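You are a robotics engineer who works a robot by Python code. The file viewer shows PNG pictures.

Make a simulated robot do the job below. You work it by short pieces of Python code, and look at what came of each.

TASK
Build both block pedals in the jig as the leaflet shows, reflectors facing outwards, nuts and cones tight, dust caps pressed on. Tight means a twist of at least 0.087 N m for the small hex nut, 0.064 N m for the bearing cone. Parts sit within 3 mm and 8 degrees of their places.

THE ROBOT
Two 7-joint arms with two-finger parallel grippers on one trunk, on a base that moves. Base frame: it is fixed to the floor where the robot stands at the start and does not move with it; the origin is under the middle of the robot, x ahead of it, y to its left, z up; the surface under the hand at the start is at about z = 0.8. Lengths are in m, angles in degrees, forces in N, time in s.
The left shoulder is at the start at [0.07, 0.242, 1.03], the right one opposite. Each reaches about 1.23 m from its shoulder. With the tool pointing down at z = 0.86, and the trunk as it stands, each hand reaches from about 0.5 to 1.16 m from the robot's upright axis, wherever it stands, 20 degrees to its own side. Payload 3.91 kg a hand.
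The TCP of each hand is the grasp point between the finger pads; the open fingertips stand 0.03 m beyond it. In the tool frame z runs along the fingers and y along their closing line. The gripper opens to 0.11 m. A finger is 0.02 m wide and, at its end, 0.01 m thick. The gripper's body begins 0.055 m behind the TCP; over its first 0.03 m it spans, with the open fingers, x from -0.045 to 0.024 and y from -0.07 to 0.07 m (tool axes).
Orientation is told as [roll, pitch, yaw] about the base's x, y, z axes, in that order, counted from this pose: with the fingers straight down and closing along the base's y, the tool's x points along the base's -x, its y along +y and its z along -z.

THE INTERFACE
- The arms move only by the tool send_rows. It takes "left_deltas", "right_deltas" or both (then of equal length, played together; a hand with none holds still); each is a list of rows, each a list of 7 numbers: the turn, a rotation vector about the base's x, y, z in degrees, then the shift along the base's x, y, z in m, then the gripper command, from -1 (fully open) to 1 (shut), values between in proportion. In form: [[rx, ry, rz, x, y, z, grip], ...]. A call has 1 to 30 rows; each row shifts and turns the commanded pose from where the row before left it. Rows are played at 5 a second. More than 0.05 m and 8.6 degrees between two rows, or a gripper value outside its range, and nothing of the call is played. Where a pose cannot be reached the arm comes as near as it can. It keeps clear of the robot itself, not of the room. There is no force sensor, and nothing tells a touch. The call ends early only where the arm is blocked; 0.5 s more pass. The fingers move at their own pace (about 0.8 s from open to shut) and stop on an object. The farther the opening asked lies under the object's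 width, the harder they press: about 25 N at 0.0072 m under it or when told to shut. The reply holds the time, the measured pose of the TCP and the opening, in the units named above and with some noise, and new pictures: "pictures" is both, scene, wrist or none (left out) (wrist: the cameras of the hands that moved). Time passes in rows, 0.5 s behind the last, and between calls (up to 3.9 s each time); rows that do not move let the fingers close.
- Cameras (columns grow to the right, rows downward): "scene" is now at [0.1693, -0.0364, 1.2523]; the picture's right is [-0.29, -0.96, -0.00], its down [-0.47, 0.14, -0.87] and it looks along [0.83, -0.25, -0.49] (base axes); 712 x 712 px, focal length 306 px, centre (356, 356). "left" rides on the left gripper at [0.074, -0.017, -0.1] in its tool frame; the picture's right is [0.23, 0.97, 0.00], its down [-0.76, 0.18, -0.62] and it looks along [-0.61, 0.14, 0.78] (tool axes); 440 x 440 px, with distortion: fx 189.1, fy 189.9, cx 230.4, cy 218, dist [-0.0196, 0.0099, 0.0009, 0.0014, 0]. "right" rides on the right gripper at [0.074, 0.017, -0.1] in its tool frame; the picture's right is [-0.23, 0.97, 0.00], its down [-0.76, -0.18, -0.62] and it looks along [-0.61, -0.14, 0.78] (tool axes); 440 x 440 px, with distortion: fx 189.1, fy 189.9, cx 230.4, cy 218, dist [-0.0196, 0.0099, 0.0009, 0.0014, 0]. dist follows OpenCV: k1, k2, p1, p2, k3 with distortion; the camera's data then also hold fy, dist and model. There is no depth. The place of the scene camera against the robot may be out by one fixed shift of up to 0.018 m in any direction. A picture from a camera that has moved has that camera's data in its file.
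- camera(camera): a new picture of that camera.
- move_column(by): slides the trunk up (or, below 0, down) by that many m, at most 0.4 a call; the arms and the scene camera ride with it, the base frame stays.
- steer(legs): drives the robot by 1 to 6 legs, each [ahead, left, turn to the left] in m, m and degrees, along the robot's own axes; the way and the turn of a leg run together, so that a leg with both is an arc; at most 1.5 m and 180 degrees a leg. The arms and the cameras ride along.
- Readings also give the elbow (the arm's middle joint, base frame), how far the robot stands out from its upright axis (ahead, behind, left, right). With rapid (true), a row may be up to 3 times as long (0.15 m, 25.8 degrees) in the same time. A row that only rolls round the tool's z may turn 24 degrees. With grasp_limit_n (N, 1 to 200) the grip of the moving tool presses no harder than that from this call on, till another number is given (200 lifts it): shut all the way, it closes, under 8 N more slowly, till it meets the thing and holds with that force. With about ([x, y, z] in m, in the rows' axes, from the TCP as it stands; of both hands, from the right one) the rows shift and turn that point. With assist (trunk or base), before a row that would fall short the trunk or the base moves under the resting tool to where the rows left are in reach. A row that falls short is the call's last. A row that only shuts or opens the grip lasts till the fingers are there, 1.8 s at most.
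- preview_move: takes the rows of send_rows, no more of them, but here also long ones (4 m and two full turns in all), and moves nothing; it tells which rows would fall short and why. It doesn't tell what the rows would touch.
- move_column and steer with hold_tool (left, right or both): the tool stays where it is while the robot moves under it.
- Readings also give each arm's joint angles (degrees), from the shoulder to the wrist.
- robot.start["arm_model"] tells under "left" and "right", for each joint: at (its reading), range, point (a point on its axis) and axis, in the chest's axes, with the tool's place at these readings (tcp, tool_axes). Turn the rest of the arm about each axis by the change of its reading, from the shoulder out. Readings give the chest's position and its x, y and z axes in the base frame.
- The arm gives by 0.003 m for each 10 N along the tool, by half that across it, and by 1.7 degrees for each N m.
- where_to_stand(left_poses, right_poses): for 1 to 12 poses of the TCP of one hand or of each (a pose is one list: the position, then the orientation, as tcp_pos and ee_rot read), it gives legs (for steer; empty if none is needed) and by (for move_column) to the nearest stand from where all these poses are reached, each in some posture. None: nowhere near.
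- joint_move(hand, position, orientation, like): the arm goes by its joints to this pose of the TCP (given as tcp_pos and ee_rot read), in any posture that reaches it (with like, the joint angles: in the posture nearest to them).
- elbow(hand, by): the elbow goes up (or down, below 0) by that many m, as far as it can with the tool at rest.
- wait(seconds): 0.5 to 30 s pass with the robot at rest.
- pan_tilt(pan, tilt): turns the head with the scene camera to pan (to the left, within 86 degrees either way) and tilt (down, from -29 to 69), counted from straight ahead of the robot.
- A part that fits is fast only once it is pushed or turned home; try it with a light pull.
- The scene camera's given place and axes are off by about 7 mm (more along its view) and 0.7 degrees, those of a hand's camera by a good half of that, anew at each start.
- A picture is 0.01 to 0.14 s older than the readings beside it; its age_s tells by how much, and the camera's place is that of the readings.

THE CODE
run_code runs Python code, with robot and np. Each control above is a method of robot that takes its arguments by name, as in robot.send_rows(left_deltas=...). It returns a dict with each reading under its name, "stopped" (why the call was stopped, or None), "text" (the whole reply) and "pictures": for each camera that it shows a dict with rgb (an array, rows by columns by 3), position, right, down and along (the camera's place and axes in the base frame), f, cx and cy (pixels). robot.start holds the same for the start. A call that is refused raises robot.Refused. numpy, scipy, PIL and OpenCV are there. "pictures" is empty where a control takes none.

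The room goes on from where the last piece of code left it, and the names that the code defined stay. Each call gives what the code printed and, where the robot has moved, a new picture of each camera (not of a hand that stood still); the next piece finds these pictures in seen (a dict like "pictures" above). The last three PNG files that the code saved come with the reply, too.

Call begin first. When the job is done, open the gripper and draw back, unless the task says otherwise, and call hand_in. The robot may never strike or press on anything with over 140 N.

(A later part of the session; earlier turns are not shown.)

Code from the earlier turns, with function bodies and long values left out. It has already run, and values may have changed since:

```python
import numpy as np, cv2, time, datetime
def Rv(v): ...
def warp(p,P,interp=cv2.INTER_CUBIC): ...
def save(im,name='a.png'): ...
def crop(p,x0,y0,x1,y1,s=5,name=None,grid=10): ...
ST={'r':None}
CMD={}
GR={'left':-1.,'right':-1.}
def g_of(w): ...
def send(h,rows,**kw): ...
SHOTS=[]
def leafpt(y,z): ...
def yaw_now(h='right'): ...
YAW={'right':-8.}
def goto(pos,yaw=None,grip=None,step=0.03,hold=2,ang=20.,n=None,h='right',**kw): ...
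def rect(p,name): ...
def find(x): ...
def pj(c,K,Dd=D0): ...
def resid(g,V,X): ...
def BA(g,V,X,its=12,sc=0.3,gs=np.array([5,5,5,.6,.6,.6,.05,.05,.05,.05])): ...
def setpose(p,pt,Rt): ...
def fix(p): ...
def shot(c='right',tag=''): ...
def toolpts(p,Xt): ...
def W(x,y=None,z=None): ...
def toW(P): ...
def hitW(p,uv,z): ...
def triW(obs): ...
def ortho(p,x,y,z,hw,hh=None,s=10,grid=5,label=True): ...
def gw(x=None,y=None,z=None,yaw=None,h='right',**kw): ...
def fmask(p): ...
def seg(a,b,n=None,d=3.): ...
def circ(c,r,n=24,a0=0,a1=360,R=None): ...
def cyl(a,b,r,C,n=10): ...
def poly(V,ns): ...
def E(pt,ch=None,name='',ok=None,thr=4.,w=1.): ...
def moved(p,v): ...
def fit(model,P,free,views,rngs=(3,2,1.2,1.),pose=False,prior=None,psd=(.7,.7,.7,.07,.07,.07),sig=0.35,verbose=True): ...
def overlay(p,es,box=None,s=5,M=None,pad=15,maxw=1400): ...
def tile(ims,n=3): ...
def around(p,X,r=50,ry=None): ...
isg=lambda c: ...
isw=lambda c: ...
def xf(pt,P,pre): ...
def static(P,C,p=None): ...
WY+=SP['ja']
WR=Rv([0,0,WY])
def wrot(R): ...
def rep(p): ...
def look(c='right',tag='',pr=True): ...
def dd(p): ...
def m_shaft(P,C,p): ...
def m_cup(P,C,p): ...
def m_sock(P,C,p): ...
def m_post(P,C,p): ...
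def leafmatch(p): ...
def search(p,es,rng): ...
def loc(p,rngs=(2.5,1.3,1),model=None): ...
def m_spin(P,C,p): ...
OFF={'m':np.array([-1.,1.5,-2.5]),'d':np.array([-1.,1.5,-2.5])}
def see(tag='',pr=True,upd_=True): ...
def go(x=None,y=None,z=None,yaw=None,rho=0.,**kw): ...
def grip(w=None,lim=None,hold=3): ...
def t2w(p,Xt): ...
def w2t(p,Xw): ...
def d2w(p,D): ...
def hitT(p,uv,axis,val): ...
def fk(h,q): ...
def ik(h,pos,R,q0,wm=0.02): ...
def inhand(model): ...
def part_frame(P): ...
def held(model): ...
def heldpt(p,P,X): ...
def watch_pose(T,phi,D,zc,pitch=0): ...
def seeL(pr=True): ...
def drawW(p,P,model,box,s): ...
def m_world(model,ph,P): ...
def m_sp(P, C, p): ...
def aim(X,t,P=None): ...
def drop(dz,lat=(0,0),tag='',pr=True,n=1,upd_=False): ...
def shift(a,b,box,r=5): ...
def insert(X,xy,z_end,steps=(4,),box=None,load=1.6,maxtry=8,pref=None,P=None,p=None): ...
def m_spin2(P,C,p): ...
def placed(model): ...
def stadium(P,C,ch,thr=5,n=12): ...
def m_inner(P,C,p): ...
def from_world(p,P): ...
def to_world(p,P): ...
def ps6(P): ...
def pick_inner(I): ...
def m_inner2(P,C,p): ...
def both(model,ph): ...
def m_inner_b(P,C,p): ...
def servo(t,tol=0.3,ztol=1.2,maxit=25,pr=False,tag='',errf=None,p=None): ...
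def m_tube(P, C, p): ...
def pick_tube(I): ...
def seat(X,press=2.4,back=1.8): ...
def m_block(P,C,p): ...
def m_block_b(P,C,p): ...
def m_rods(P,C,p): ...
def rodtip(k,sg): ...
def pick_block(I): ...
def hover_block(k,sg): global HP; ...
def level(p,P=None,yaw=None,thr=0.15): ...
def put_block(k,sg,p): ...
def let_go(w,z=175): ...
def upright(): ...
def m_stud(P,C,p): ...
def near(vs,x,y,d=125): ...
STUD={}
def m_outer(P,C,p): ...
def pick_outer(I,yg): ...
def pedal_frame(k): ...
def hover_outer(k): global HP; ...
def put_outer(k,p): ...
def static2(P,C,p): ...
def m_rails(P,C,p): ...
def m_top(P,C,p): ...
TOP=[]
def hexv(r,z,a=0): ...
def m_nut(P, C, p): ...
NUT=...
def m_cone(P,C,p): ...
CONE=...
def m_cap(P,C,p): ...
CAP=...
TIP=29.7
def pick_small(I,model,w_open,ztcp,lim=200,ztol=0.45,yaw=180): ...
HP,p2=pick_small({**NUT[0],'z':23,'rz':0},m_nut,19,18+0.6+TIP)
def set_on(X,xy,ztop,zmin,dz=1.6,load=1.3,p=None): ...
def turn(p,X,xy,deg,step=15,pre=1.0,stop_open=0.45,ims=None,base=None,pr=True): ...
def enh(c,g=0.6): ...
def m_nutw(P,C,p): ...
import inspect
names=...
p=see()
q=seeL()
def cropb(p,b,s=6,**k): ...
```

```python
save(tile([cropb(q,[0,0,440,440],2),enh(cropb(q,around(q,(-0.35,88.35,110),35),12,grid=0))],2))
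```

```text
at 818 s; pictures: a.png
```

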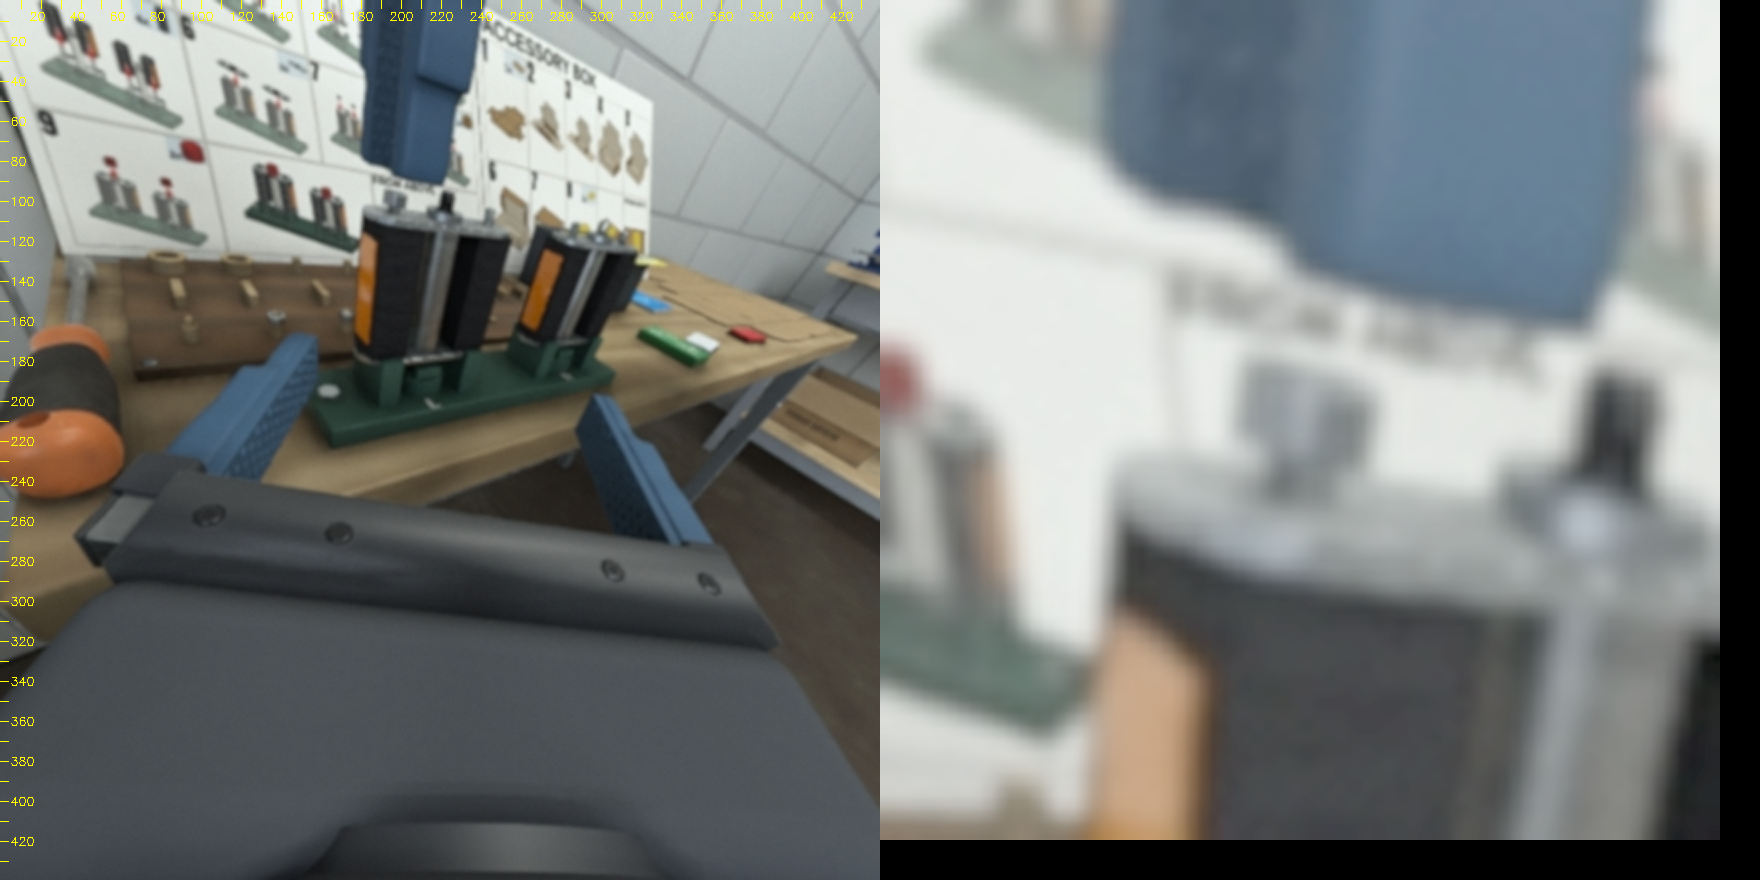

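```python
def side(qs,xy,z0=100,z1=122,hw=12,s=25,marks=(107,110,112,115),raw=False):
    if isinstance(qs,dict): qs=[qs]
    acc=0
    for q in qs:
        C=toW(q['position']); d=np.array(xy)-C[:2]; d/=np.linalg.norm(d); r=np.array([d[1],-d[0]])
        u,v=np.meshgrid((np.arange(int(2*hw*s))-hw*s)/s,z1-np.arange(int((z1-z0)*s))/s)
        acc=acc+warp(q,W(np.stack([xy[0]+u*r[0],xy[1]+u*r[1],v],-1))).astype(float)
    im=acc/len(qs)
    if raw: return im
    im=np.ascontiguousarray(im.astype(np.uint8))
    for z in range(int(z0)+1,int(z1)):
        V=int((z1-z)*s); L=30 if z in marks else 8
        cv2.line(im,(0,V),(L,V),(255,0,0),1); cv2.line(im,(im.shape[1]-L,V),(im.shape[1],V),(255,0,0),1)
        if z in marks: cv2.putText(im,str(z),(32,V+4),0,.45,(255,0,0),1)
    return im
def seeLs(n=3): return [seeL(False) for i in range(n)]
qs=seeLs(3); Q0=qs
save(tile([side(qs,STUD[(0,1)]),side(qs,STUD[(0,0)]),side(qs,STUD[(0,-1)])],3))
```

```text
Traceback (most recent call last):
  File "code98", line 18, in <module>
    save(tile([side(qs,STUD[(0,1)]),side(qs,STUD[(0,0)]),side(qs,STUD[(0,-1)])],3))
               ~~~~^^^^^^^^^^^^^^^^
  File "code98", line 5, in side
    C=toW(q['position']); d=np.array(xy)-C[:2]; d/=np.linalg.norm(d); r=np.array([d[1],-d[0]])
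                            ~~~~~~~~~~~~^~~~~~
TypeError: unsupported operand type(s) for -: 'dict' and 'float'
at 818 s; pictures: none, as the robot has not moved
```

```python
print(STUD[(0,1)], NUT[1], CONE, CAP)
def sxy(k,sg): return (STUD[(k,sg)]['x'],STUD[(k,sg)]['y'])
save(tile([side(qs,sxy(0,1)),side(qs,sxy(0,0)),side(qs,sxy(0,-1))],3))
```

```text
{'x': -0.35, 'y': 88.35, 't': np.float64(114.55723116643145), 'r': np.float64(3.0094774726572115), 'c': 0.7, 'zb': 104, 'ch': array([0.3 , 0.59, 0.11])} {'x': np.float64(85.0694999848992), 'y': np.float64(119.92102273330603), 'z': np.float64(22.828154120013878), 'rx': 0, 'ry': 0, 'rz': np.float64(0.09970128152057418), 'af': np.float64(10.043357697665433), 'ri': np.float64(3.3709718091826484)} [{'x': np.float64(85.3061232599416), 'y': np.float64(-24.076560036540762), 'z': np.float64(15.93775306775002), 'rx': 0, 'ry': 0, 'rz': 0, 'r': np.float64(7.420214893251165), 'ri': np.float64(4.371974905515473)}, {'x': np.float64(95.42908471304034), 'y': np.float64(-67.64162153141991), 'z': np.float64(15.720197968900719), 'rx': 0, 'ry': 0, 'rz': 0, 'r': np.float64(7.444267853727405), 'ri': np.float64(4.278234512114273)}] [{'x': np.float64(111.70262831930832), 'y': np.float64(25.757772811652345), 'z': np.float64(22.727226689363828), 'rx': 0, 'ry': 0, 'rz': 0, 'r': np.float64(11.349151019207394), 'h': np.float64(14.152685783826529), 'c': 0.3}, {'x': np.float64(89.42350561895962), 'y': np.float64(-149.40168186896213), 'z': np.float64(22.65439861829533), 'rx': 0, 'ry': 0, 'rz': 0, 'r': np.float64(11.351408167155201), 'h': np.float64(14.593753381140758), 'c': 0.3}]
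at 818 s; pictures: a.png
```

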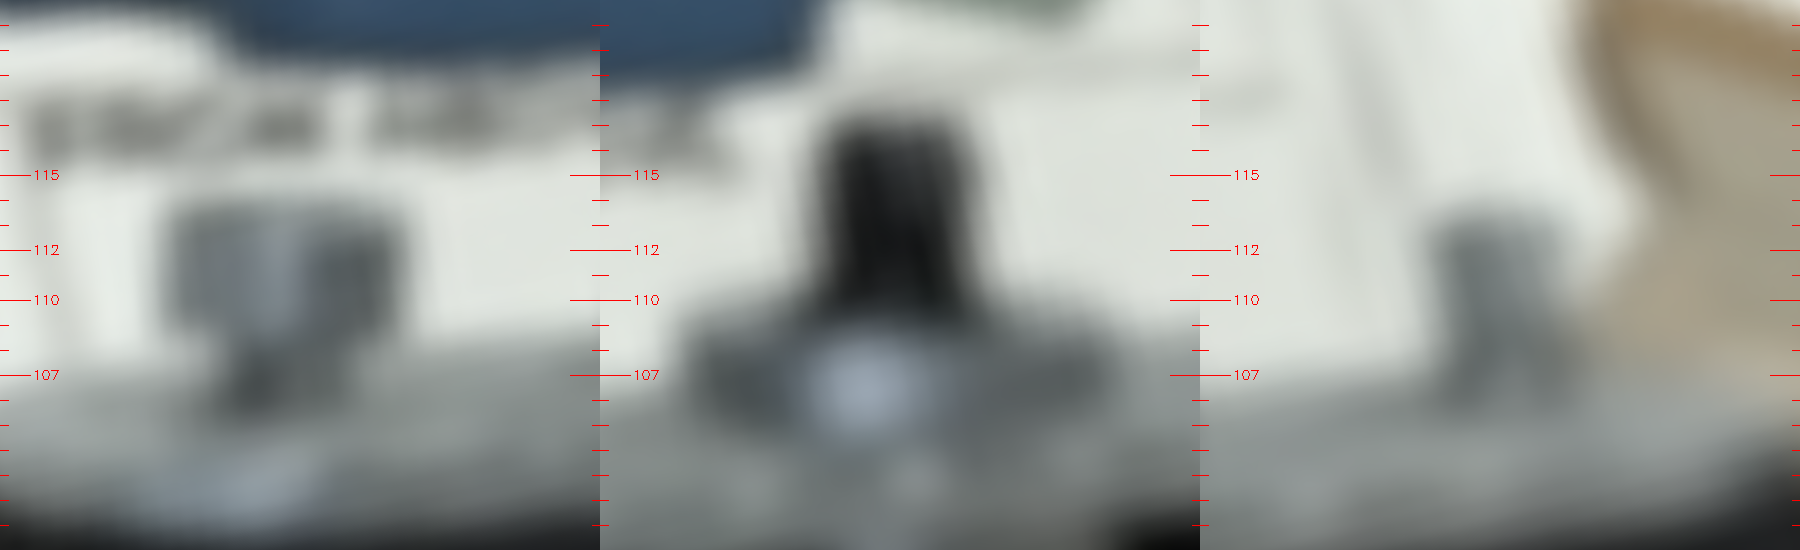

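```python
def tippt(p,off): return t2w(p,[off,-0.35,TIP])
def opening(): return ST['r']['right_opening']*1000
def yaw_w(): return YAW['right']-WY
def regrip(xy,yaw,off,ztip,w=13.5,zh=116.5,lim=None,tol=0.35):
    """fingers round the part on the stud at xy, with its axis at tool x=off"""
    t=np.array(xy)+off*np.array([np.cos(np.radians(yaw)),np.sin(np.radians(yaw))])
    go(t[0],t[1],None,yaw,grip=g_of(w/1000),hold=0); go(z=zh+TIP,step=0.01,hold=1)
    p=servo((0,0,0),tol,1.0,errf=lambda p:np.r_[xy,zh]-tippt(p,off)); base=OFF['m'][2]
    while True:
        c=tippt(p,off); lag=dd(p)[2]-base
        if lag>1.9: print('HELD UP at',np.round(c,2),lag); return p,False
        if c[2]<ztip+0.6: break
        dz=c[2]-ztip; dz=dz if dz<3.6 else max(dz-2.2,0) if dz<6.5 else 4
        p=drop(max(dz,1.25),np.clip((np.array(xy)-c[:2])*.6,-.6,.6),pr=False)
    print('down at',np.round(c,2),'lag %.2f'%lag)
    grip(None,lim,hold=2); return see(pr=False,upd_=False),True
def turn2(p,xy,off,deg,step=15,ztip=None,stop_open=0.45,ims=None,pr=True,w0=None,box=(195,160,260,225)):
    base=OFF['m'].copy(); o=base.copy(); w0=opening() if w0 is None else w0; done=0; log=[]
    while done<abs(deg)-1e-6:
        a=min(step,abs(deg)-done); sgn=-np.sign(deg)
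        c=tippt(p,off); f=c-toW(p['tp']); fn=Rv([0,0,sgn*a])@f
        o[:2]=np.clip(o[:2]+0.3*(dd(p)[:2]-o[:2]),base[:2]-1.0,base[:2]+1.0)
        dv=np.r_[np.array(xy)-fn[:2]-o[:2]-toW(CMD['right'][0])[:2],0]
        if ztip is not None: dv[2]=np.clip(0.5*(ztip-c[2]),-.4,.4) if abs(dd(p)[2]-base[2])<1.5 else 0.3*np.sign(dd(p)[2]-base[2])
        n=int(np.ceil(a/7.6)); g=GR['right']
        send('right',[[0,0,sgn*a/n,*(WR@dv/1000/n),g]]*n+[[0]*6+[g]]); YAW['right']+=sgn*a; done+=a
        p=see(pr=False,upd_=False); c=tippt(p,off); w=opening()
        yl=(wrot(p['tR'])[2]-yaw_w()+180)%360-180
        log.append((yaw_w(),*c,dd(p)[2]-base[2],w,yl))
        if pr: print('yaw %6.1f e %5.2f %5.2f z %6.2f lag %5.2f open %.1f yawlag %5.2f'%(yaw_w(),c[0]-xy[0],c[1]-xy[1],c[2],dd(p)[2]-base[2],w,yl))
        if ims is not None: ims.append(cropb(p,box,4,grid=0))
        if abs(w-w0)>stop_open or abs(yl)>1.2: print('RESISTS'); return p,True,np.array(log)
    return p,False,np.array(log)
xy=sxy(0,1)
p,ok=regrip(xy,150,4.5,108.6)
print(np.round(tippt(p,4.5),2))
q=seeL(False)
save(tile([cropb(p,[180,140,270,230],8),side(q,xy,hw=20,s=18)],2))
```

```text
servo it 3 err [-0.05  0.17  0.48] id695 cmd [ -1.98  90.64 148.62] tcp [ -4.29  90.05 145.74] d [-2.31 -0.58 -2.88] rot [ -0.08  -0.21 149.76] sd [0.18 0.19 0.2 ] n141 m0.10
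down at [ -0.56  88.2  108.63] lag 0.30
opening 9.3
[ -0.63  88.04 108.02]
at 826 s; pictures: scene, right, a.png
```

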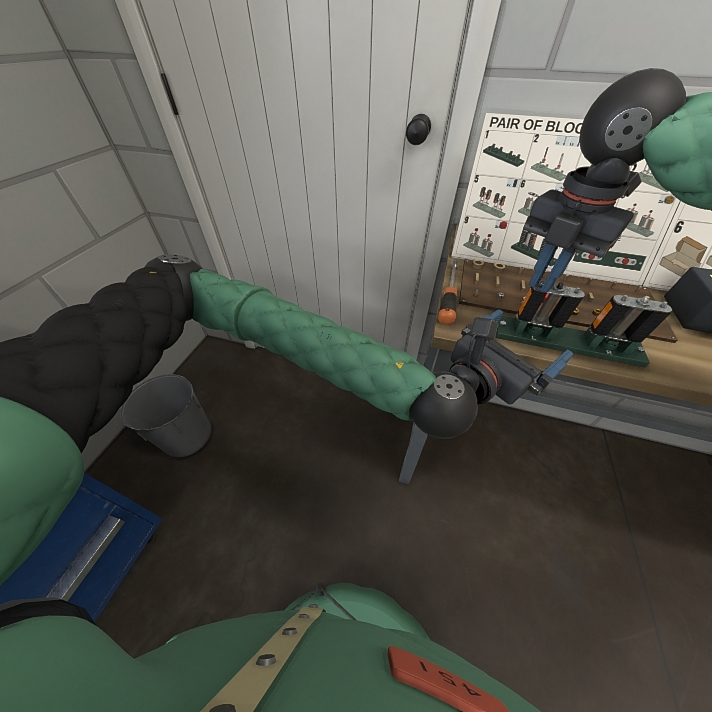

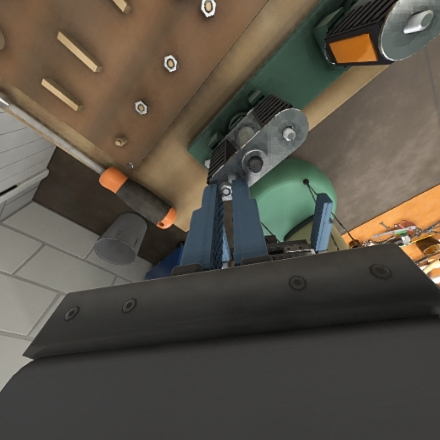

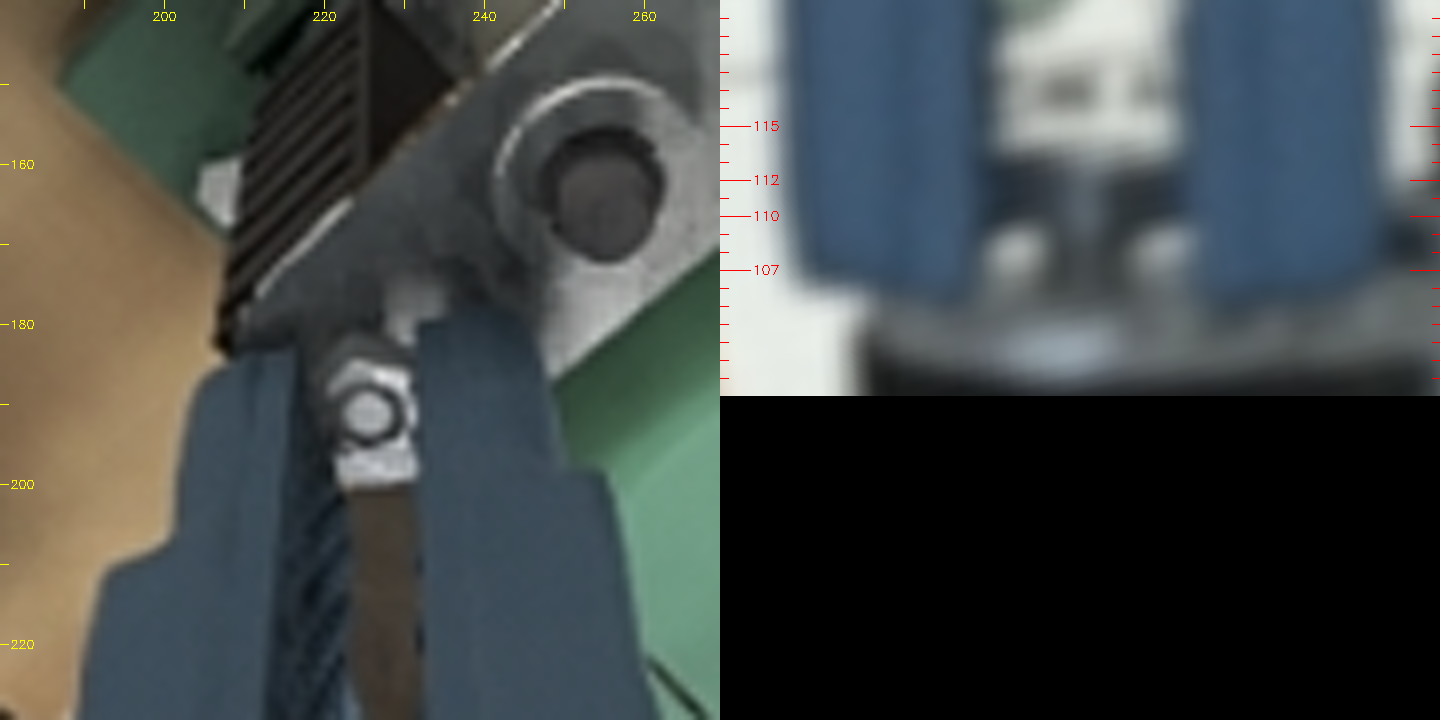

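```python
ims=[]
p,res,log=turn2(p,xy,4.5,150,ztip=108.2,ims=ims)
save(tile(ims,5))
```

```text
yaw  135.0 e  0.52  0.92 z 108.69 lag  0.28 open 9.3 yawlag -0.06
yaw  120.0 e  0.17  1.30 z 108.54 lag  0.36 open 9.2 yawlag  0.18
yaw  105.0 e  0.24  0.93 z 108.98 lag  0.98 open 9.2 yawlag -0.01
yaw   90.0 e -0.81  0.08 z 108.35 lag  0.74 open 9.2 yawlag  0.13
yaw   75.0 e  0.46 -0.75 z 107.83 lag  0.29 open 9.2 yawlag  0.15
yaw   60.0 e  0.53  0.47 z 108.35 lag  0.63 open 9.3 yawlag  0.05
yaw   45.0 e -0.39 -0.53 z 108.93 lag  1.30 open 9.3 yawlag -0.05
yaw   30.0 e  0.14  0.53 z 107.96 lag  0.68 open 9.3 yawlag  0.14
yaw   15.0 e -0.66  0.27 z 107.29 lag -0.12 open 9.3 yawlag  0.05
yaw    0.0 e -1.11  0.55 z 108.40 lag  0.59 open 9.3 yawlag  0.00
at 836 s; pictures: scene, right, a.png
```

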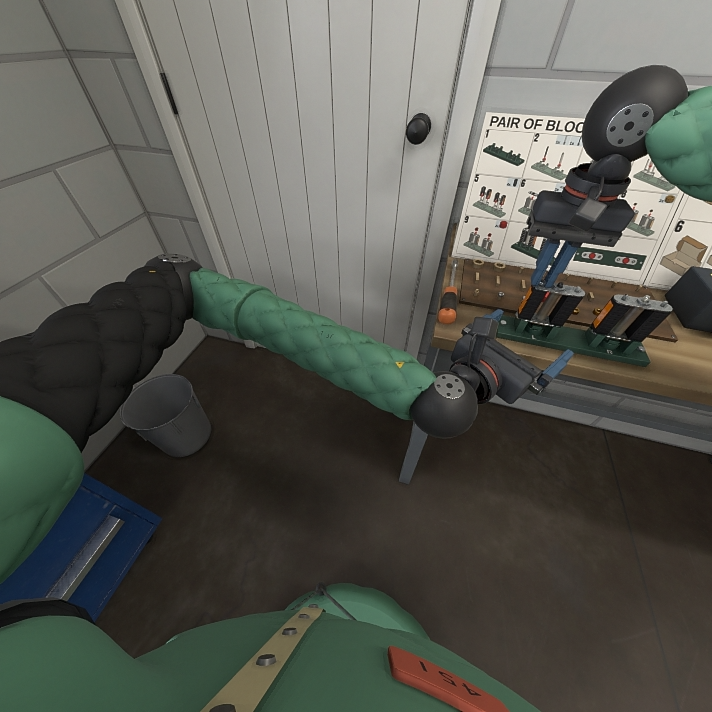

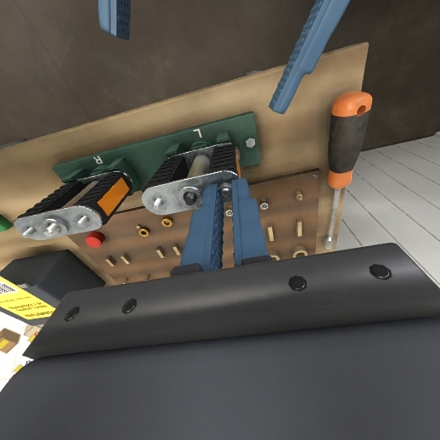

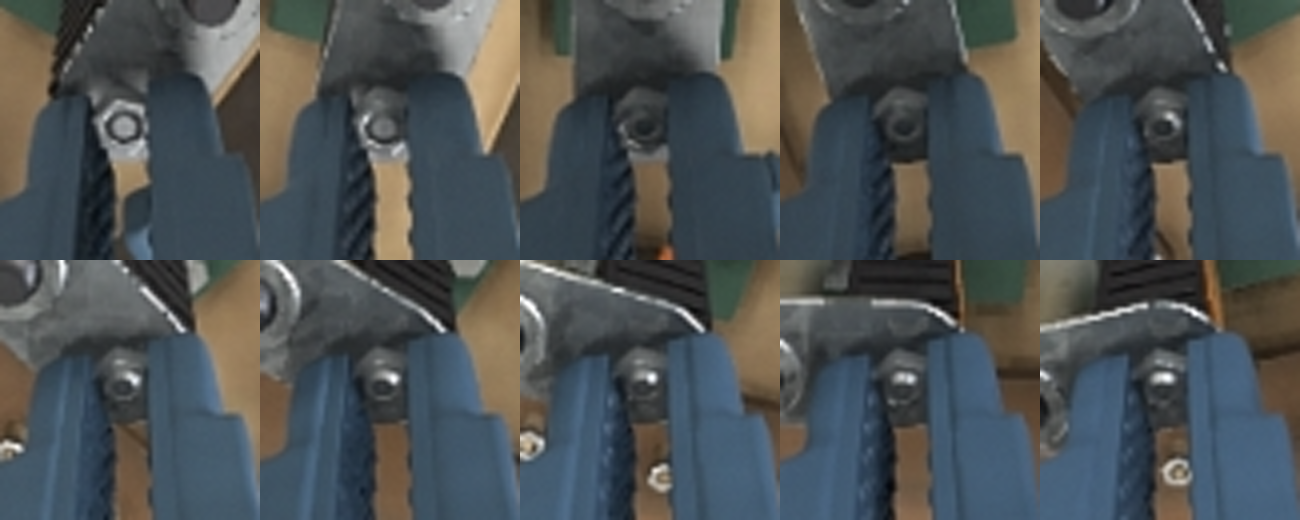

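```python
def release(w=13.5,zh=121):
    grip(w,hold=2); go(z=zh+TIP,step=0.005,hold=1)
release(); qs=seeLs(3); p=see()
save(tile([side(Q0,xy),side(qs,xy),cropb(p,[190,150,260,220],8)],3))
```

```text
opening 13.1
id714 cmd [  6.69  88.31 153.33] tcp [  3.89  87.97 151.89] d [-2.81 -0.34 -1.44] rot [ 0.14 -0.    0.01] sd [0.14 0.13 0.16] n336 m0.12
at 838 s; pictures: scene, right, a.png
```

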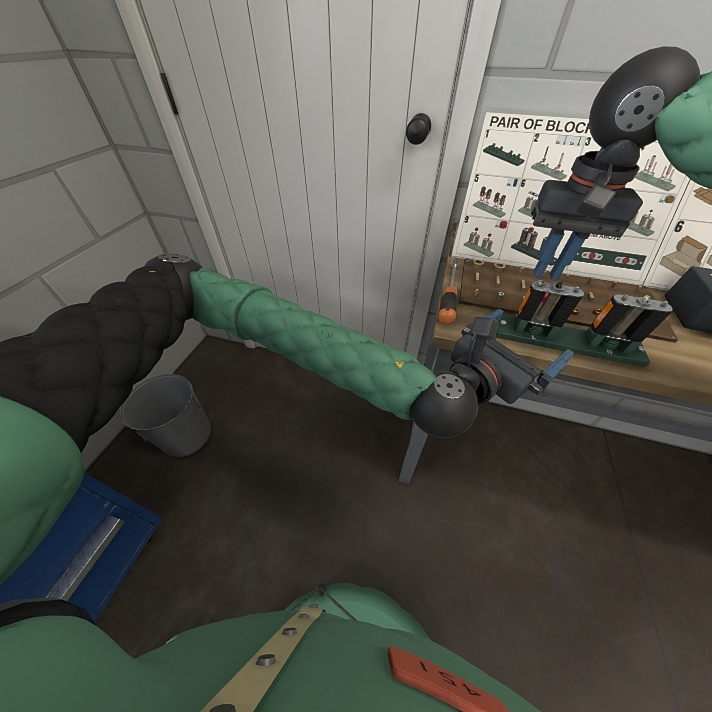

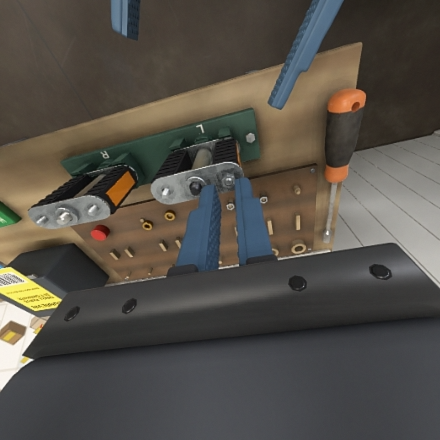

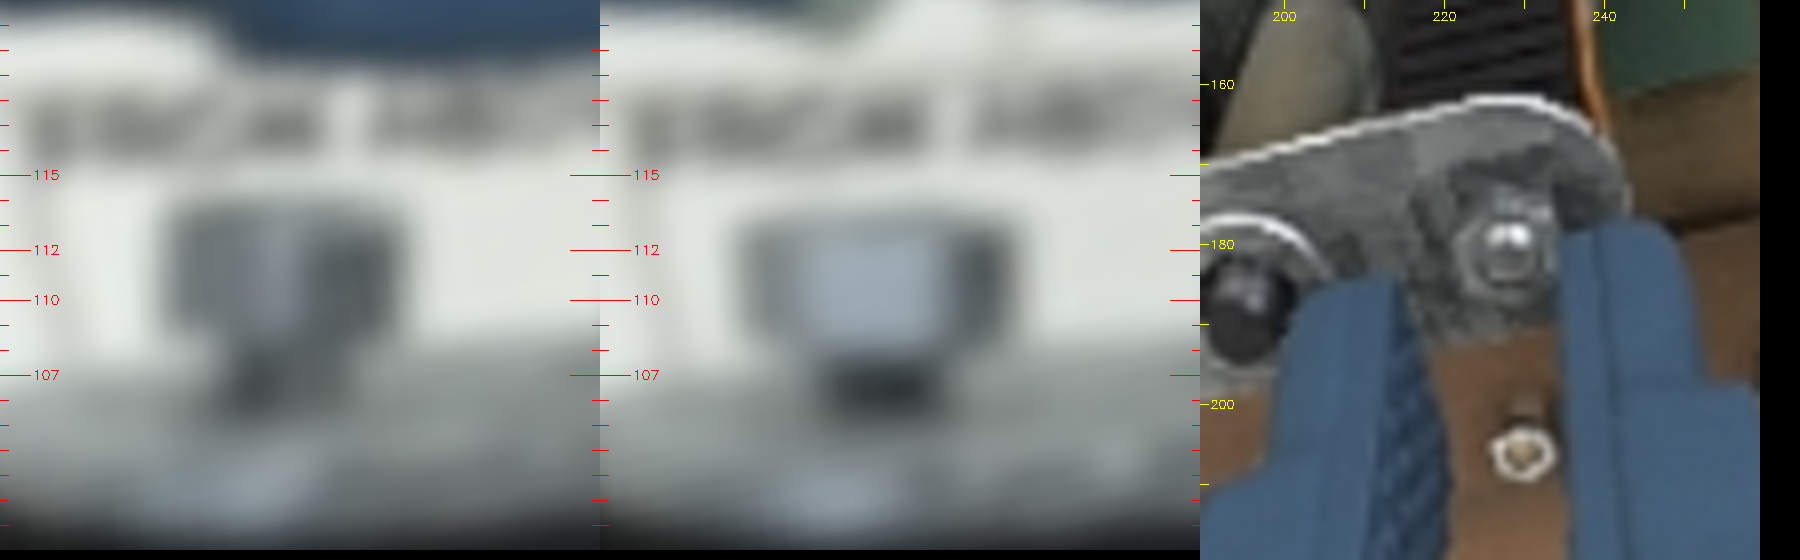

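```python
def stroke(xy,y0,deg,off,ztip=108.3,step=15,ims=None,pr=False,w=13.5,zh=116.5,stop_open=0.45,rel=True):
    p,ok=regrip(xy,y0,off,ztip+.2,w=w,zh=zh)
    if not ok: return p,None,None
    p,res,log=turn2(p,xy,off,deg,step=step,ztip=ztip,ims=ims,pr=pr,stop_open=stop_open)
    print('open',log[:,5].round(1),'\n z',log[:,3].round(1),'\n lat',np.hypot(log[:,1]-xy[0],log[:,2]-xy[1]).round(1),'end yaw',log[-1,0].round(1))
    if not res and rel: release(w,zh+1)
    return p,res,log
for i in range(2):
    ims=[]; p,res,log=stroke(xy,180,180,4.5,step=22.5,ims=ims)
    if res is not False: break
qs=seeLs(3)
save(tile([side(Q0,xy),side(qs,xy),tile(ims,4)],3))
```

```text
servo it 7 err [-0.1  -0.16 -0.54] id722 cmd [ -2.61  88.86 147.43] tcp [ -4.69  88.11 146.75] d [-2.08 -0.75 -0.69] rot [ -0.11  -0.13 179.93] sd [0.17 0.19 0.17] n181 m0.23
down at [  0.06  88.76 108.89] lag 0.85
opening 9.3
open [9.  9.  9.4 9.4 9.4 9.3 9.3 9.3] 
 z [108.1 108.  108.  107.8 107.9 109.1 108.4 107.7] 
 lat [1.2 2.3 1.3 0.6 0.2 0.7 1.2 1.2] end yaw 0.0
opening 13.2
servo it 10 err [-0.23  0.07  0.63] id745 cmd [ -2.29  85.9  146.27] tcp [ -4.67  87.88 145.56] d [-2.38  1.98 -0.71] rot [ -0.1    0.09 179.95] sd [0.17 0.18 0.17] n177 m0.18
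HELD UP at [ -0.46  88.63 113.5 ] 1.9243550857179164
Traceback (most recent call last):
  File "code103", line 12, in <module>
    save(tile([side(Q0,xy),side(qs,xy),tile(ims,4)],3))
                                       ~~~~^^^^^^^
ValueError: max() iterable argument is empty
at 871 s; pictures: scene, right, left
```

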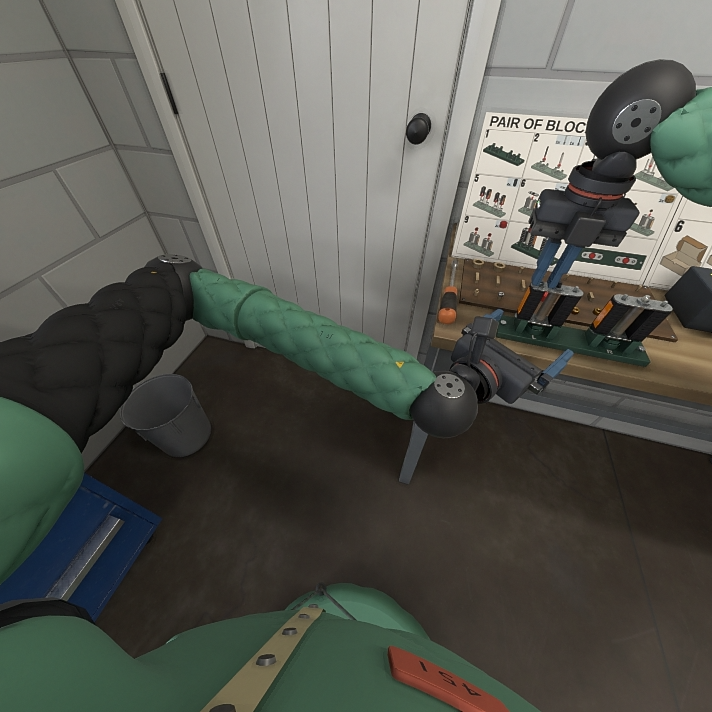

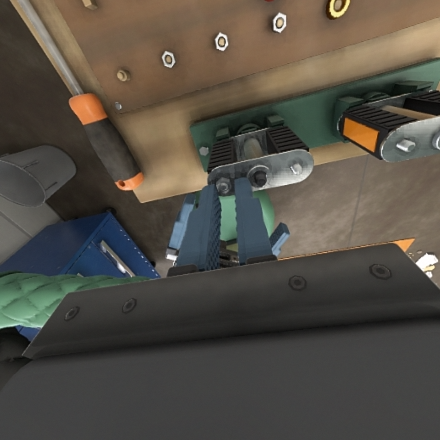

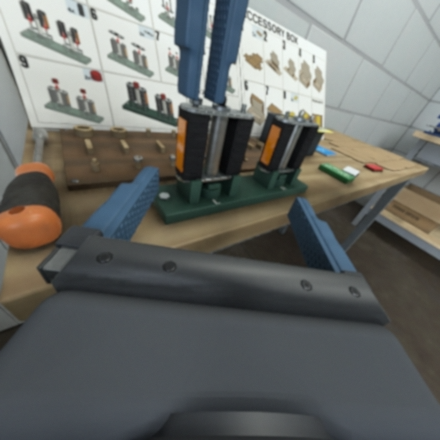

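```python
for s in SHOTS[-32:]:
    if s['cam']=='right' and 'n' in s: print(rep(s))
p=see(upd_=False); qs=seeLs(2); print(OFF)
save(tile([side(qs,xy,hw=20,s=18),cropb(p,[190,150,280,220],8)],2))
```

```text
id718 cmd [ -3.08  87.61 147.61] tcp [ -5.23  87.56 146.29] d [-2.16 -0.05 -1.32] rot [ -0.07  -0.13 179.98] sd [0.18 0.19 0.17] n173 m0.18
id719 cmd [ -2.75  87.88 148.78] tcp [ -5.13  87.39 147.67] d [-2.38 -0.49 -1.12] rot [ -0.1   -0.13 179.96] sd [0.17 0.19 0.17] n178 m0.17
id720 cmd [ -2.57  88.19 147.44] tcp [ -5.32  87.36 146.85] d [-2.74 -0.82 -0.59] rot [ -0.06  -0.14 179.97] sd [0.17 0.19 0.17] n177 m0.19
id721 cmd [ -2.27  88.52 146.28] tcp [ -4.33  87.29 145.27] d [-2.05 -1.22 -1.01] rot [ -0.09  -0.13 179.95] sd [0.17 0.19 0.18] n177 m0.22
id722 cmd [ -2.61  88.86 147.43] tcp [ -4.69  88.11 146.75] d [-2.08 -0.75 -0.69] rot [ -0.11  -0.13 179.93] sd [0.17 0.19 0.17] n181 m0.23
id723 cmd [ -2.67  88.76 143.43] tcp [ -5.26  88.75 143.7 ] d [-2.59 -0.01  0.27] rot [ -0.06  -0.13 179.95] sd [0.17 0.19 0.22] n171 m0.18
id724 cmd [ -2.38  88.29 140.14] tcp [ -4.17  87.6  139.71] d [-1.79 -0.7  -0.43] rot [ -0.06  -0.12 179.97] sd [0.17 0.18 0.2 ] n161 m0.20
id725 cmd [ -2.75  88.52 138.63] tcp [ -4.38  88.38 138.6 ] d [-1.63 -0.14 -0.03] rot [ -0.07  -0.13 179.93] sd [0.16 0.18 0.23] n155 m0.19
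id726 cmd [ -2.75  88.52 138.63] tcp [ -4.66  88.34 138.56] d [-1.91 -0.18 -0.07] rot [ -0.08  -0.13 179.96] sd [0.17 0.18 0.24] n164 m0.18
id727 cmd [ -2.5   90.25 138.36] tcp [ -5.2   90.77 137.77] d [-2.7   0.52 -0.59] rot [  0.04  -0.17 157.51] sd [0.18 0.18 0.21] n129 m0.10
id728 cmd [ -1.43  91.47 138.48] tcp [ -4.93  93.15 137.69] d [-3.51  1.68 -0.79] rot [ -0.08  -0.12 135.  ] sd [0.17 0.18 0.17] n184 m0.09
id729 cmd [  0.24  92.04 138.64] tcp [ -2.37  93.56 137.71] d [-2.61  1.53 -0.93] rot [ -0.04  -0.18 112.55] sd [0.14 0.17 0.16] n243 m0.11
id730 cmd [  1.91  92.49 138.79] tcp [ -1.21  93.23 137.52] d [-3.12  0.74 -1.27] rot [-0.19 -0.2  90.11] sd [0.11 0.14 0.15] n276 m0.08
id731 cmd [  3.69  92.32 139.04] tcp [  1.3   92.39 137.6 ] d [-2.39  0.07 -1.44] rot [ 0.25 -0.13 67.69] sd [0.1  0.14 0.16] n302 m0.10
id732 cmd [  5.28  91.44 139.25] tcp [  2.13  92.18 138.78] d [-3.16  0.74 -0.46] rot [ 0.2  -0.2  44.93] sd [0.11 0.15 0.15] n243 m0.12
id733 cmd [  6.43  89.99 138.86] tcp [  2.92  91.35 138.1 ] d [-3.51  1.37 -0.77] rot [ 0.11 -0.27 22.74] sd [0.13 0.12 0.14] n309 m0.12
id734 cmd [  7.03  88.4  138.83] tcp [  3.9   89.78 137.43] d [-3.14  1.39 -1.4 ] rot [ 0.23 -0.01  0.17] sd [0.13 0.11 0.16] n329 m0.12
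id735 cmd [ -2.67  89.08 147.08] tcp [ -3.92  90.2  146.32] d [-1.25  1.12 -0.76] rot [ -0.15  -0.02 180.  ] sd [0.17 0.18 0.17] n163 m0.17
id736 cmd [ -3.23  87.52 147.01] tcp [ -4.68  88.26 145.87] d [-1.45  0.74 -1.14] rot [ -0.21   0.08 179.87] sd [0.17 0.19 0.21] n176 m0.17
id737 cmd [ -3.31  87.45 148.26] tcp [ -5.06  88.74 147.07] d [-1.76  1.28 -1.19] rot [ -0.12   0.07 179.92] sd [0.17 0.19 0.18] n179 m0.18
id738 cmd [ -3.16  87.04 147.08] tcp [ -6.2   88.09 146.26] d [-3.04  1.04 -0.82] rot [ -0.12   0.09 179.92] sd [0.17 0.19 0.17] n179 m0.19
id739 cmd [ -2.38  87.04 148.05] tcp [ -5.66  89.32 146.62] d [-3.28  2.28 -1.44] rot [ -0.1    0.08 179.93] sd [0.17 0.18 0.18] n176 m0.19
id740 cmd [ -2.02  86.24 147.16] tcp [ -5.65  89.17 146.6 ] d [-3.63  2.93 -0.57] rot [ -0.11   0.08 179.92] sd [0.17 0.18 0.17] n182 m0.19
id741 cmd [ -1.64  85.62 146.15] tcp [ -3.75  87.78 144.53] d [-2.11  2.17 -1.62] rot [ -0.11   0.07 179.92] sd [0.17 0.18 0.17] n171 m0.19
id742 cmd [ -2.41  85.84 147.54] tcp [ -3.95  87.65 145.97] d [-1.54  1.81 -1.57] rot [ -0.13   0.08 179.92] sd [0.17 0.18 0.16] n178 m0.20
id743 cmd [ -2.91  86.03 148.67] tcp [ -5.24  88.3  147.27] d [-2.33  2.27 -1.4 ] rot [ -0.09   0.06 179.92] sd [0.17 0.19 0.17] n178 m0.18
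id744 cmd [ -2.6   85.8  147.48] tcp [ -5.4   87.82 146.49] d [-2.8   2.02 -0.99] rot [ -0.11   0.06 179.91] sd [0.17 0.19 0.17] n184 m0.19
id745 cmd [ -2.29  85.9  146.27] tcp [ -4.67  87.88 145.56] d [-2.38  1.98 -0.71] rot [ -0.1    0.09 179.95] sd [0.17 0.18 0.17] n177 m0.18
id746 cmd [ -2.43  85.95 142.27] tcp [ -5.05  88.25 143.18] d [-2.62  2.31  0.91] rot [ -0.08   0.16 179.91] sd [0.17 0.19 0.22] n169 m0.17
id750 cmd [ -2.43  85.95 142.27] tcp [ -5.01  88.27 143.25] d [-2.58  2.33  0.98] rot [ -0.08   0.16 179.9 ] sd [0.17 0.19 0.22] n175 m0.18
{'m': array([-2.4385,  2.0273, -1.0128]), 'd': array([-2.3768,  1.9765, -0.7082])}
at 871 s; pictures: a.png
```

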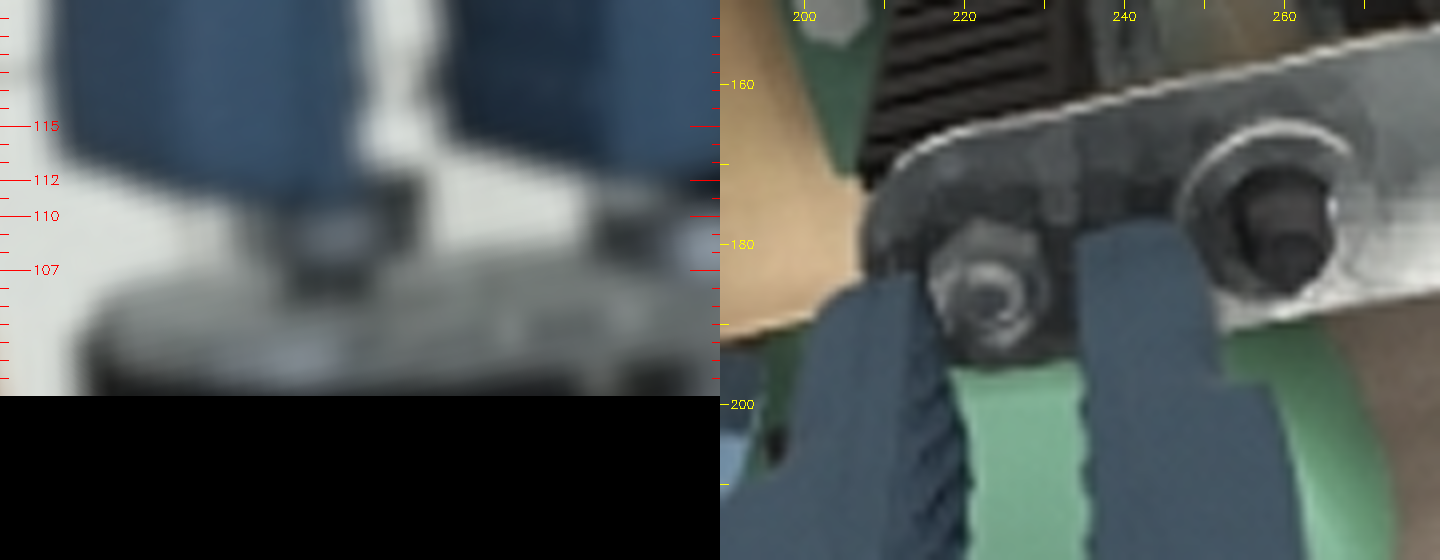

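```python
go(z=118+TIP,step=0.005,hold=1); p=see()
print(TOP)
```

```text
id753 cmd [ -2.43  85.95 148.71] tcp [ -5.24  88.08 148.  ] d [-2.81  2.13 -0.72] rot [ -0.13   0.08 179.93] sd [0.17 0.19 0.17] n180 m0.20
[{'x': np.float64(-0.1372638344455304), 'y': np.float64(61.44101405528624), 'z': np.float64(105.81669397542441), 'rx': np.float64(-0.10150973084661627), 'ry': np.float64(-0.22888091226468932), 'rz': np.float64(0.5534459346066779), 'a': np.float64(26.90343332429746), 'w': np.float64(12.926761972427487), 'th': 0.7, 'd': np.float64(26.985044726677668), 'rh': np.float64(3.261457602985166), 'hb': np.float64(4.643609022748079), 'ri': np.float64(4.954337660815364), 'rb': np.float64(8.42429475678759)}, {'x': np.float64(-0.07390462344772382), 'y': np.float64(-62.03673682480017), 'z': np.float64(105.85284273177042), 'rx': np.float64(-0.36313757758889664), 'ry': np.float64(-0.40932716855989576), 'rz': np.float64(-0.8966960816791388), 'a': np.float64(26.90343332429746), 'w': np.float64(12.926761972427487), 'th': 0.7, 'd': np.float64(26.985044726677668), 'rh': np.float64(3.261457602985166), 'hb': np.float64(3.638150542046817), 'ri': np.float64(4.954337660815364), 'rb': np.float64(8.660983560532115)}]
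at 872 s; pictures: scene, right, left
```

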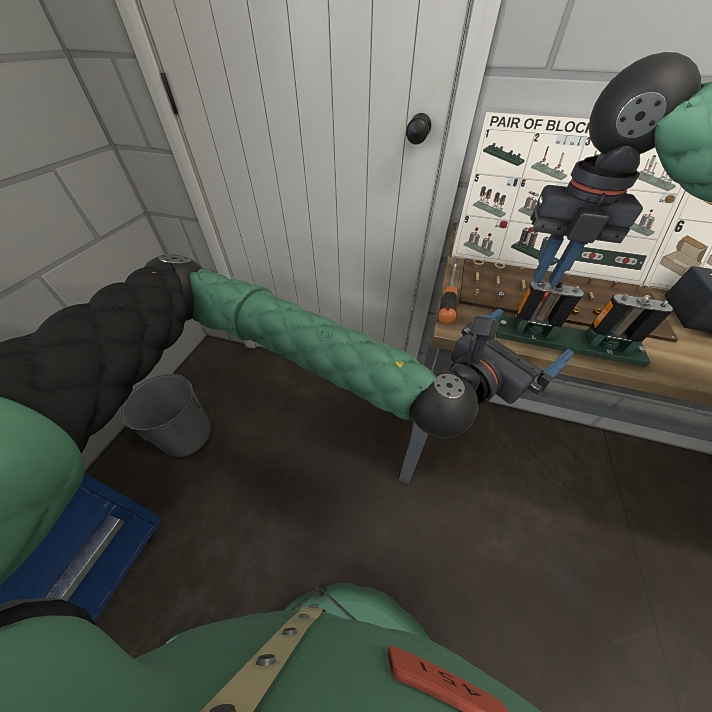

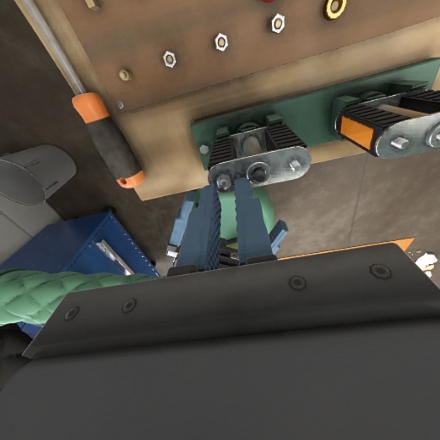

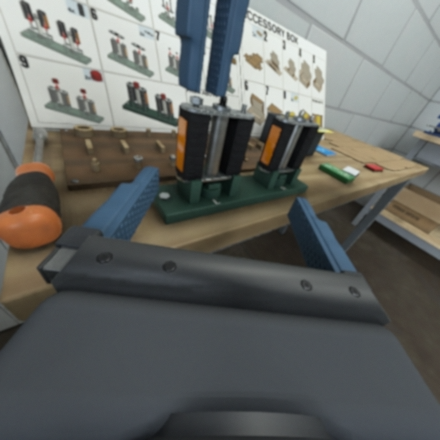

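```python
byid={s['id']:s for s in SHOTS if 'id' in s}
a,b=byid[722],byid[753]
for s in (a,b):
    T=fit(placed(m_top),dict(TOP[0]),['x','y','rz'],[s],rngs=(3,2,1.2,1))
    T=fit(placed(m_top),dict(TOP[1]),['x','y','rz'],[s],rngs=(3,2,1.2,1))
save(tile([ortho(s,0,30,z,90,40,s=5) for z in (12,106) for s in (a,b)],2))
```

```text
x=0.26(0.06) y=61.87(0.11) rz=0.07(0.18) | n [80] med 0.19
x=-0.15(0.20) y=-62.23(0.17) rz=-0.70(0.58) | n [39] med 0.27
x=0.47(0.06) y=62.97(0.10) rz=-0.58(0.20) | n [81] med 0.22
x=-0.21(0.18) y=-61.84(0.15) rz=-0.96(0.52) | n [40] med 0.22
at 872 s; pictures: a.png
```

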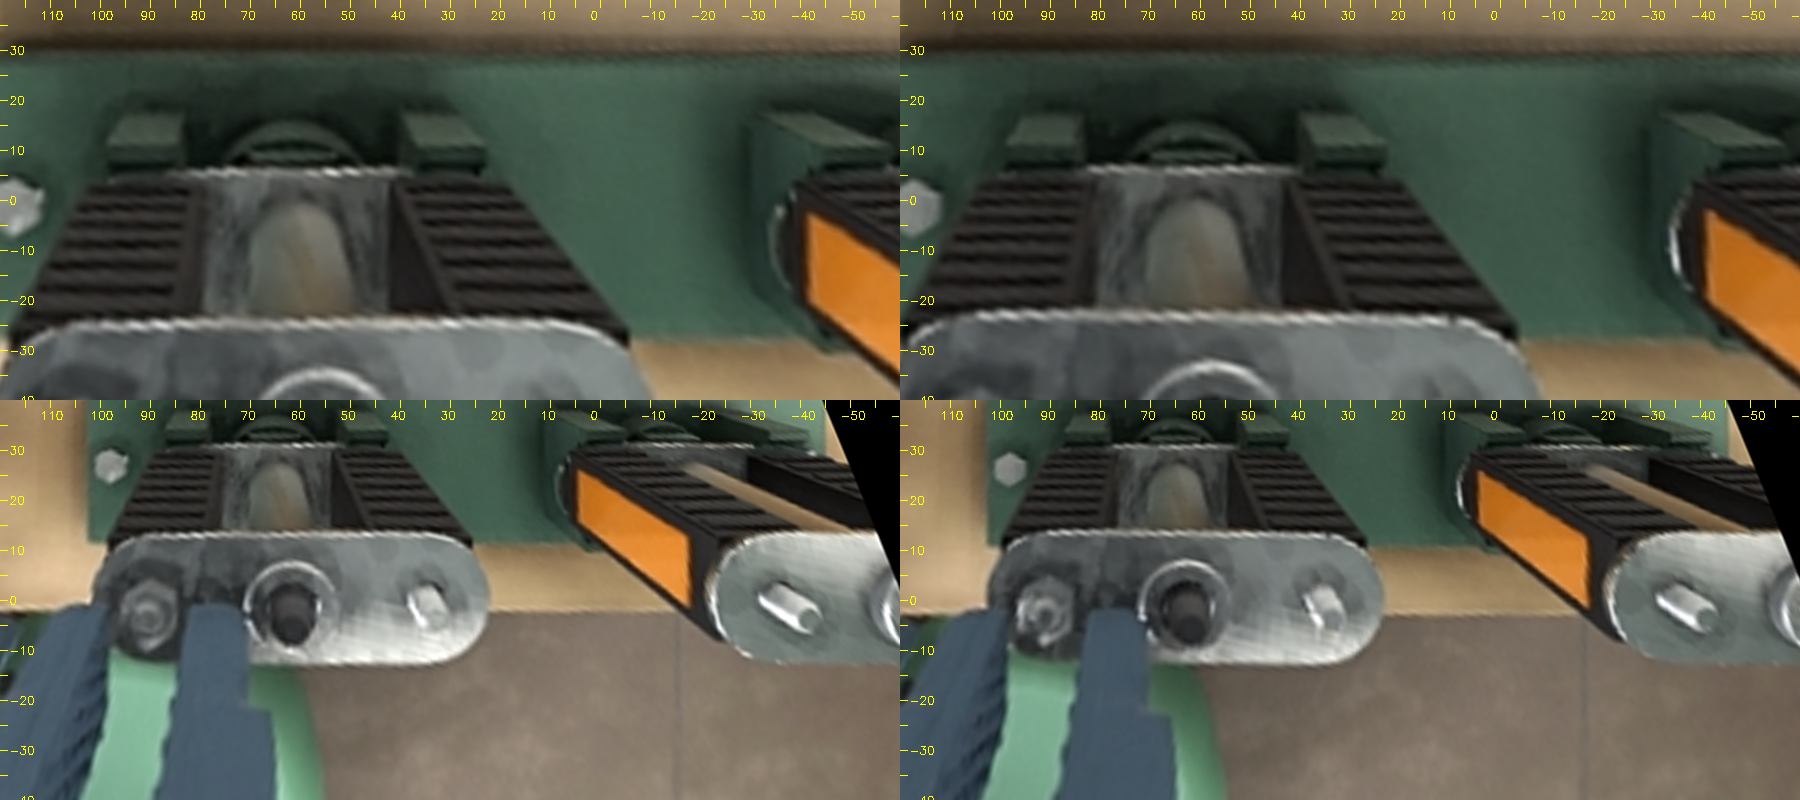

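```python
def plate(k,ps):
    return fit(placed(m_top),dict(TOP[k]),['x','y','rz'],ps,rngs=(3,2,1.2,1),verbose=False)
def studnow(k,sg,ps):
    T=plate(k,ps); a=np.radians(T['rz']); return np.array([T['x'],T['y']])+sg*26.95*np.array([-np.sin(a),np.cos(a)])
def regrip(ks,yaw,off,ztip,w=14.2,zh=116.5,lim=None,tol=0.4,xy=None):
    xy=np.array(sxy(*ks)) if xy is None else np.array(xy)
    t=xy+off*np.array([np.cos(np.radians(yaw)),np.sin(np.radians(yaw))])
    go(t[0],t[1],None,yaw,grip=g_of(w/1000),hold=0); go(z=zh+TIP,step=0.01,hold=1)
    p=see(pr=False); 
    if ks[1]!=0: xy=studnow(*ks,[p]); print('stud now',np.round(xy-sxy(*ks),2))
    p=servo((0,0,0),tol,1.0,errf=lambda p:np.r_[xy,zh]-tippt(p,off),p=p); base=OFF['m'][2]
    while True:
        c=tippt(p,off); lag=dd(p)[2]-base
        if lag>1.9: print('HELD UP at',np.round(c,2),lag); return p,False
        if c[2]<ztip+0.6: break
        dz=c[2]-ztip; dz=dz if dz<3.6 else max(dz-2.2,0) if dz<6.5 else 4
        p=drop(max(dz,1.25),np.clip((xy-c[:2])*.6,-.6,.6),pr=False)
    print('down at',np.round(c,2),'lag %.2f'%lag)
    grip(None,lim,hold=2); return see(pr=False,upd_=False),True
def turn2(p,xy,off,deg,step=15,ztip=None,stop_open=0.45,ims=None,pr=True,w0=None,box=(195,160,260,225)):
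    base=OFF['m'].copy(); o=base.copy(); w0=max(opening(),9.25) if w0 is None else w0; done=0; log=[]
    while done<abs(deg)-1e-6:
        a=min(step,abs(deg)-done); sgn=-np.sign(deg)
        c=tippt(p,off); f=c-toW(p['tp']); fn=Rv([0,0,sgn*a])@f
        o[:2]=np.clip(o[:2]+0.55*(dd(p)[:2]-o[:2]),base[:2]-2.5,base[:2]+2.5)
        dv=np.r_[np.array(xy)-fn[:2]-o[:2]-toW(CMD['right'][0])[:2],0]
        if ztip is not None: dv[2]=np.clip(0.4*(ztip-c[2]),-.4,.4) if abs(dd(p)[2]-base[2])<1.5 else 0.3*np.sign(dd(p)[2]-base[2])
        n=int(np.ceil(a/7.6)); g=GR['right']
        send('right',[[0,0,sgn*a/n,*(WR@dv/1000/n),g]]*n+[[0]*6+[g]]); YAW['right']+=sgn*a; done+=a
        p=see(pr=False,upd_=False); c=tippt(p,off); w=opening()
        yl=(wrot(p['tR'])[2]-yaw_w()+180)%360-180
        log.append((yaw_w(),*c,dd(p)[2]-base[2],w,yl))
        if pr: print('yaw %6.1f e %5.2f %5.2f z %6.2f lag %5.2f open %.1f yawlag %5.2f'%(yaw_w(),c[0]-xy[0],c[1]-xy[1],c[2],dd(p)[2]-base[2],w,yl))
        if ims is not None: ims.append(cropb(p,box,4,grid=0))
        if w-w0>stop_open or abs(yl)>1.2: print('RESISTS'); OFF['m'][:2]=o[:2]; return p,True,np.array(log)
    OFF['m'][:2]=o[:2]
    return p,False,np.array(log)
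def stroke(ks,y0,deg,off,ztip=108.2,step=15,ims=None,pr=False,w=14.2,zh=116.5,stop_open=0.45,rel=True):
    xy=np.array(sxy(*ks)); p,ok=regrip(ks,y0,off,ztip+.2,w=w,zh=zh)
    if not ok: return p,None,None
    p,res,log=turn2(p,xy,off,deg,step=step,ztip=ztip,ims=ims,pr=pr,stop_open=stop_open)
    print('open',log[:,5].round(1),'\n z',log[:,3].round(1),'\n lat',np.hypot(log[:,1]-xy[0],log[:,2]-xy[1]).round(1),'end yaw',log[-1,0].round(1))
    if not res and rel: release(w,zh+1)
    return p,res,log
ims=[]; p,res,log=stroke((0,1),180,180,4.5,step=22.5,ims=ims)
qs=seeLs(3)
save(tile([side(Q0,xy),side(qs,xy)]+([tile(ims,4)] if ims else []),3))
```

```text
stud now [1.2  0.95]
servo it 5 err [-0.33 -0.1   0.35] id759 cmd [ -1.81  87.79 147.08] tcp [ -3.3   89.05 145.85] d [-1.49  1.26 -1.23] rot [   0.03   -0.02 -179.6 ] sd [0.17 0.19 0.18] n177 m0.19
HELD UP at [  0.54  88.94 110.24] 2.7035057426356963
at 878 s; pictures: scene, right, left, a.png
```

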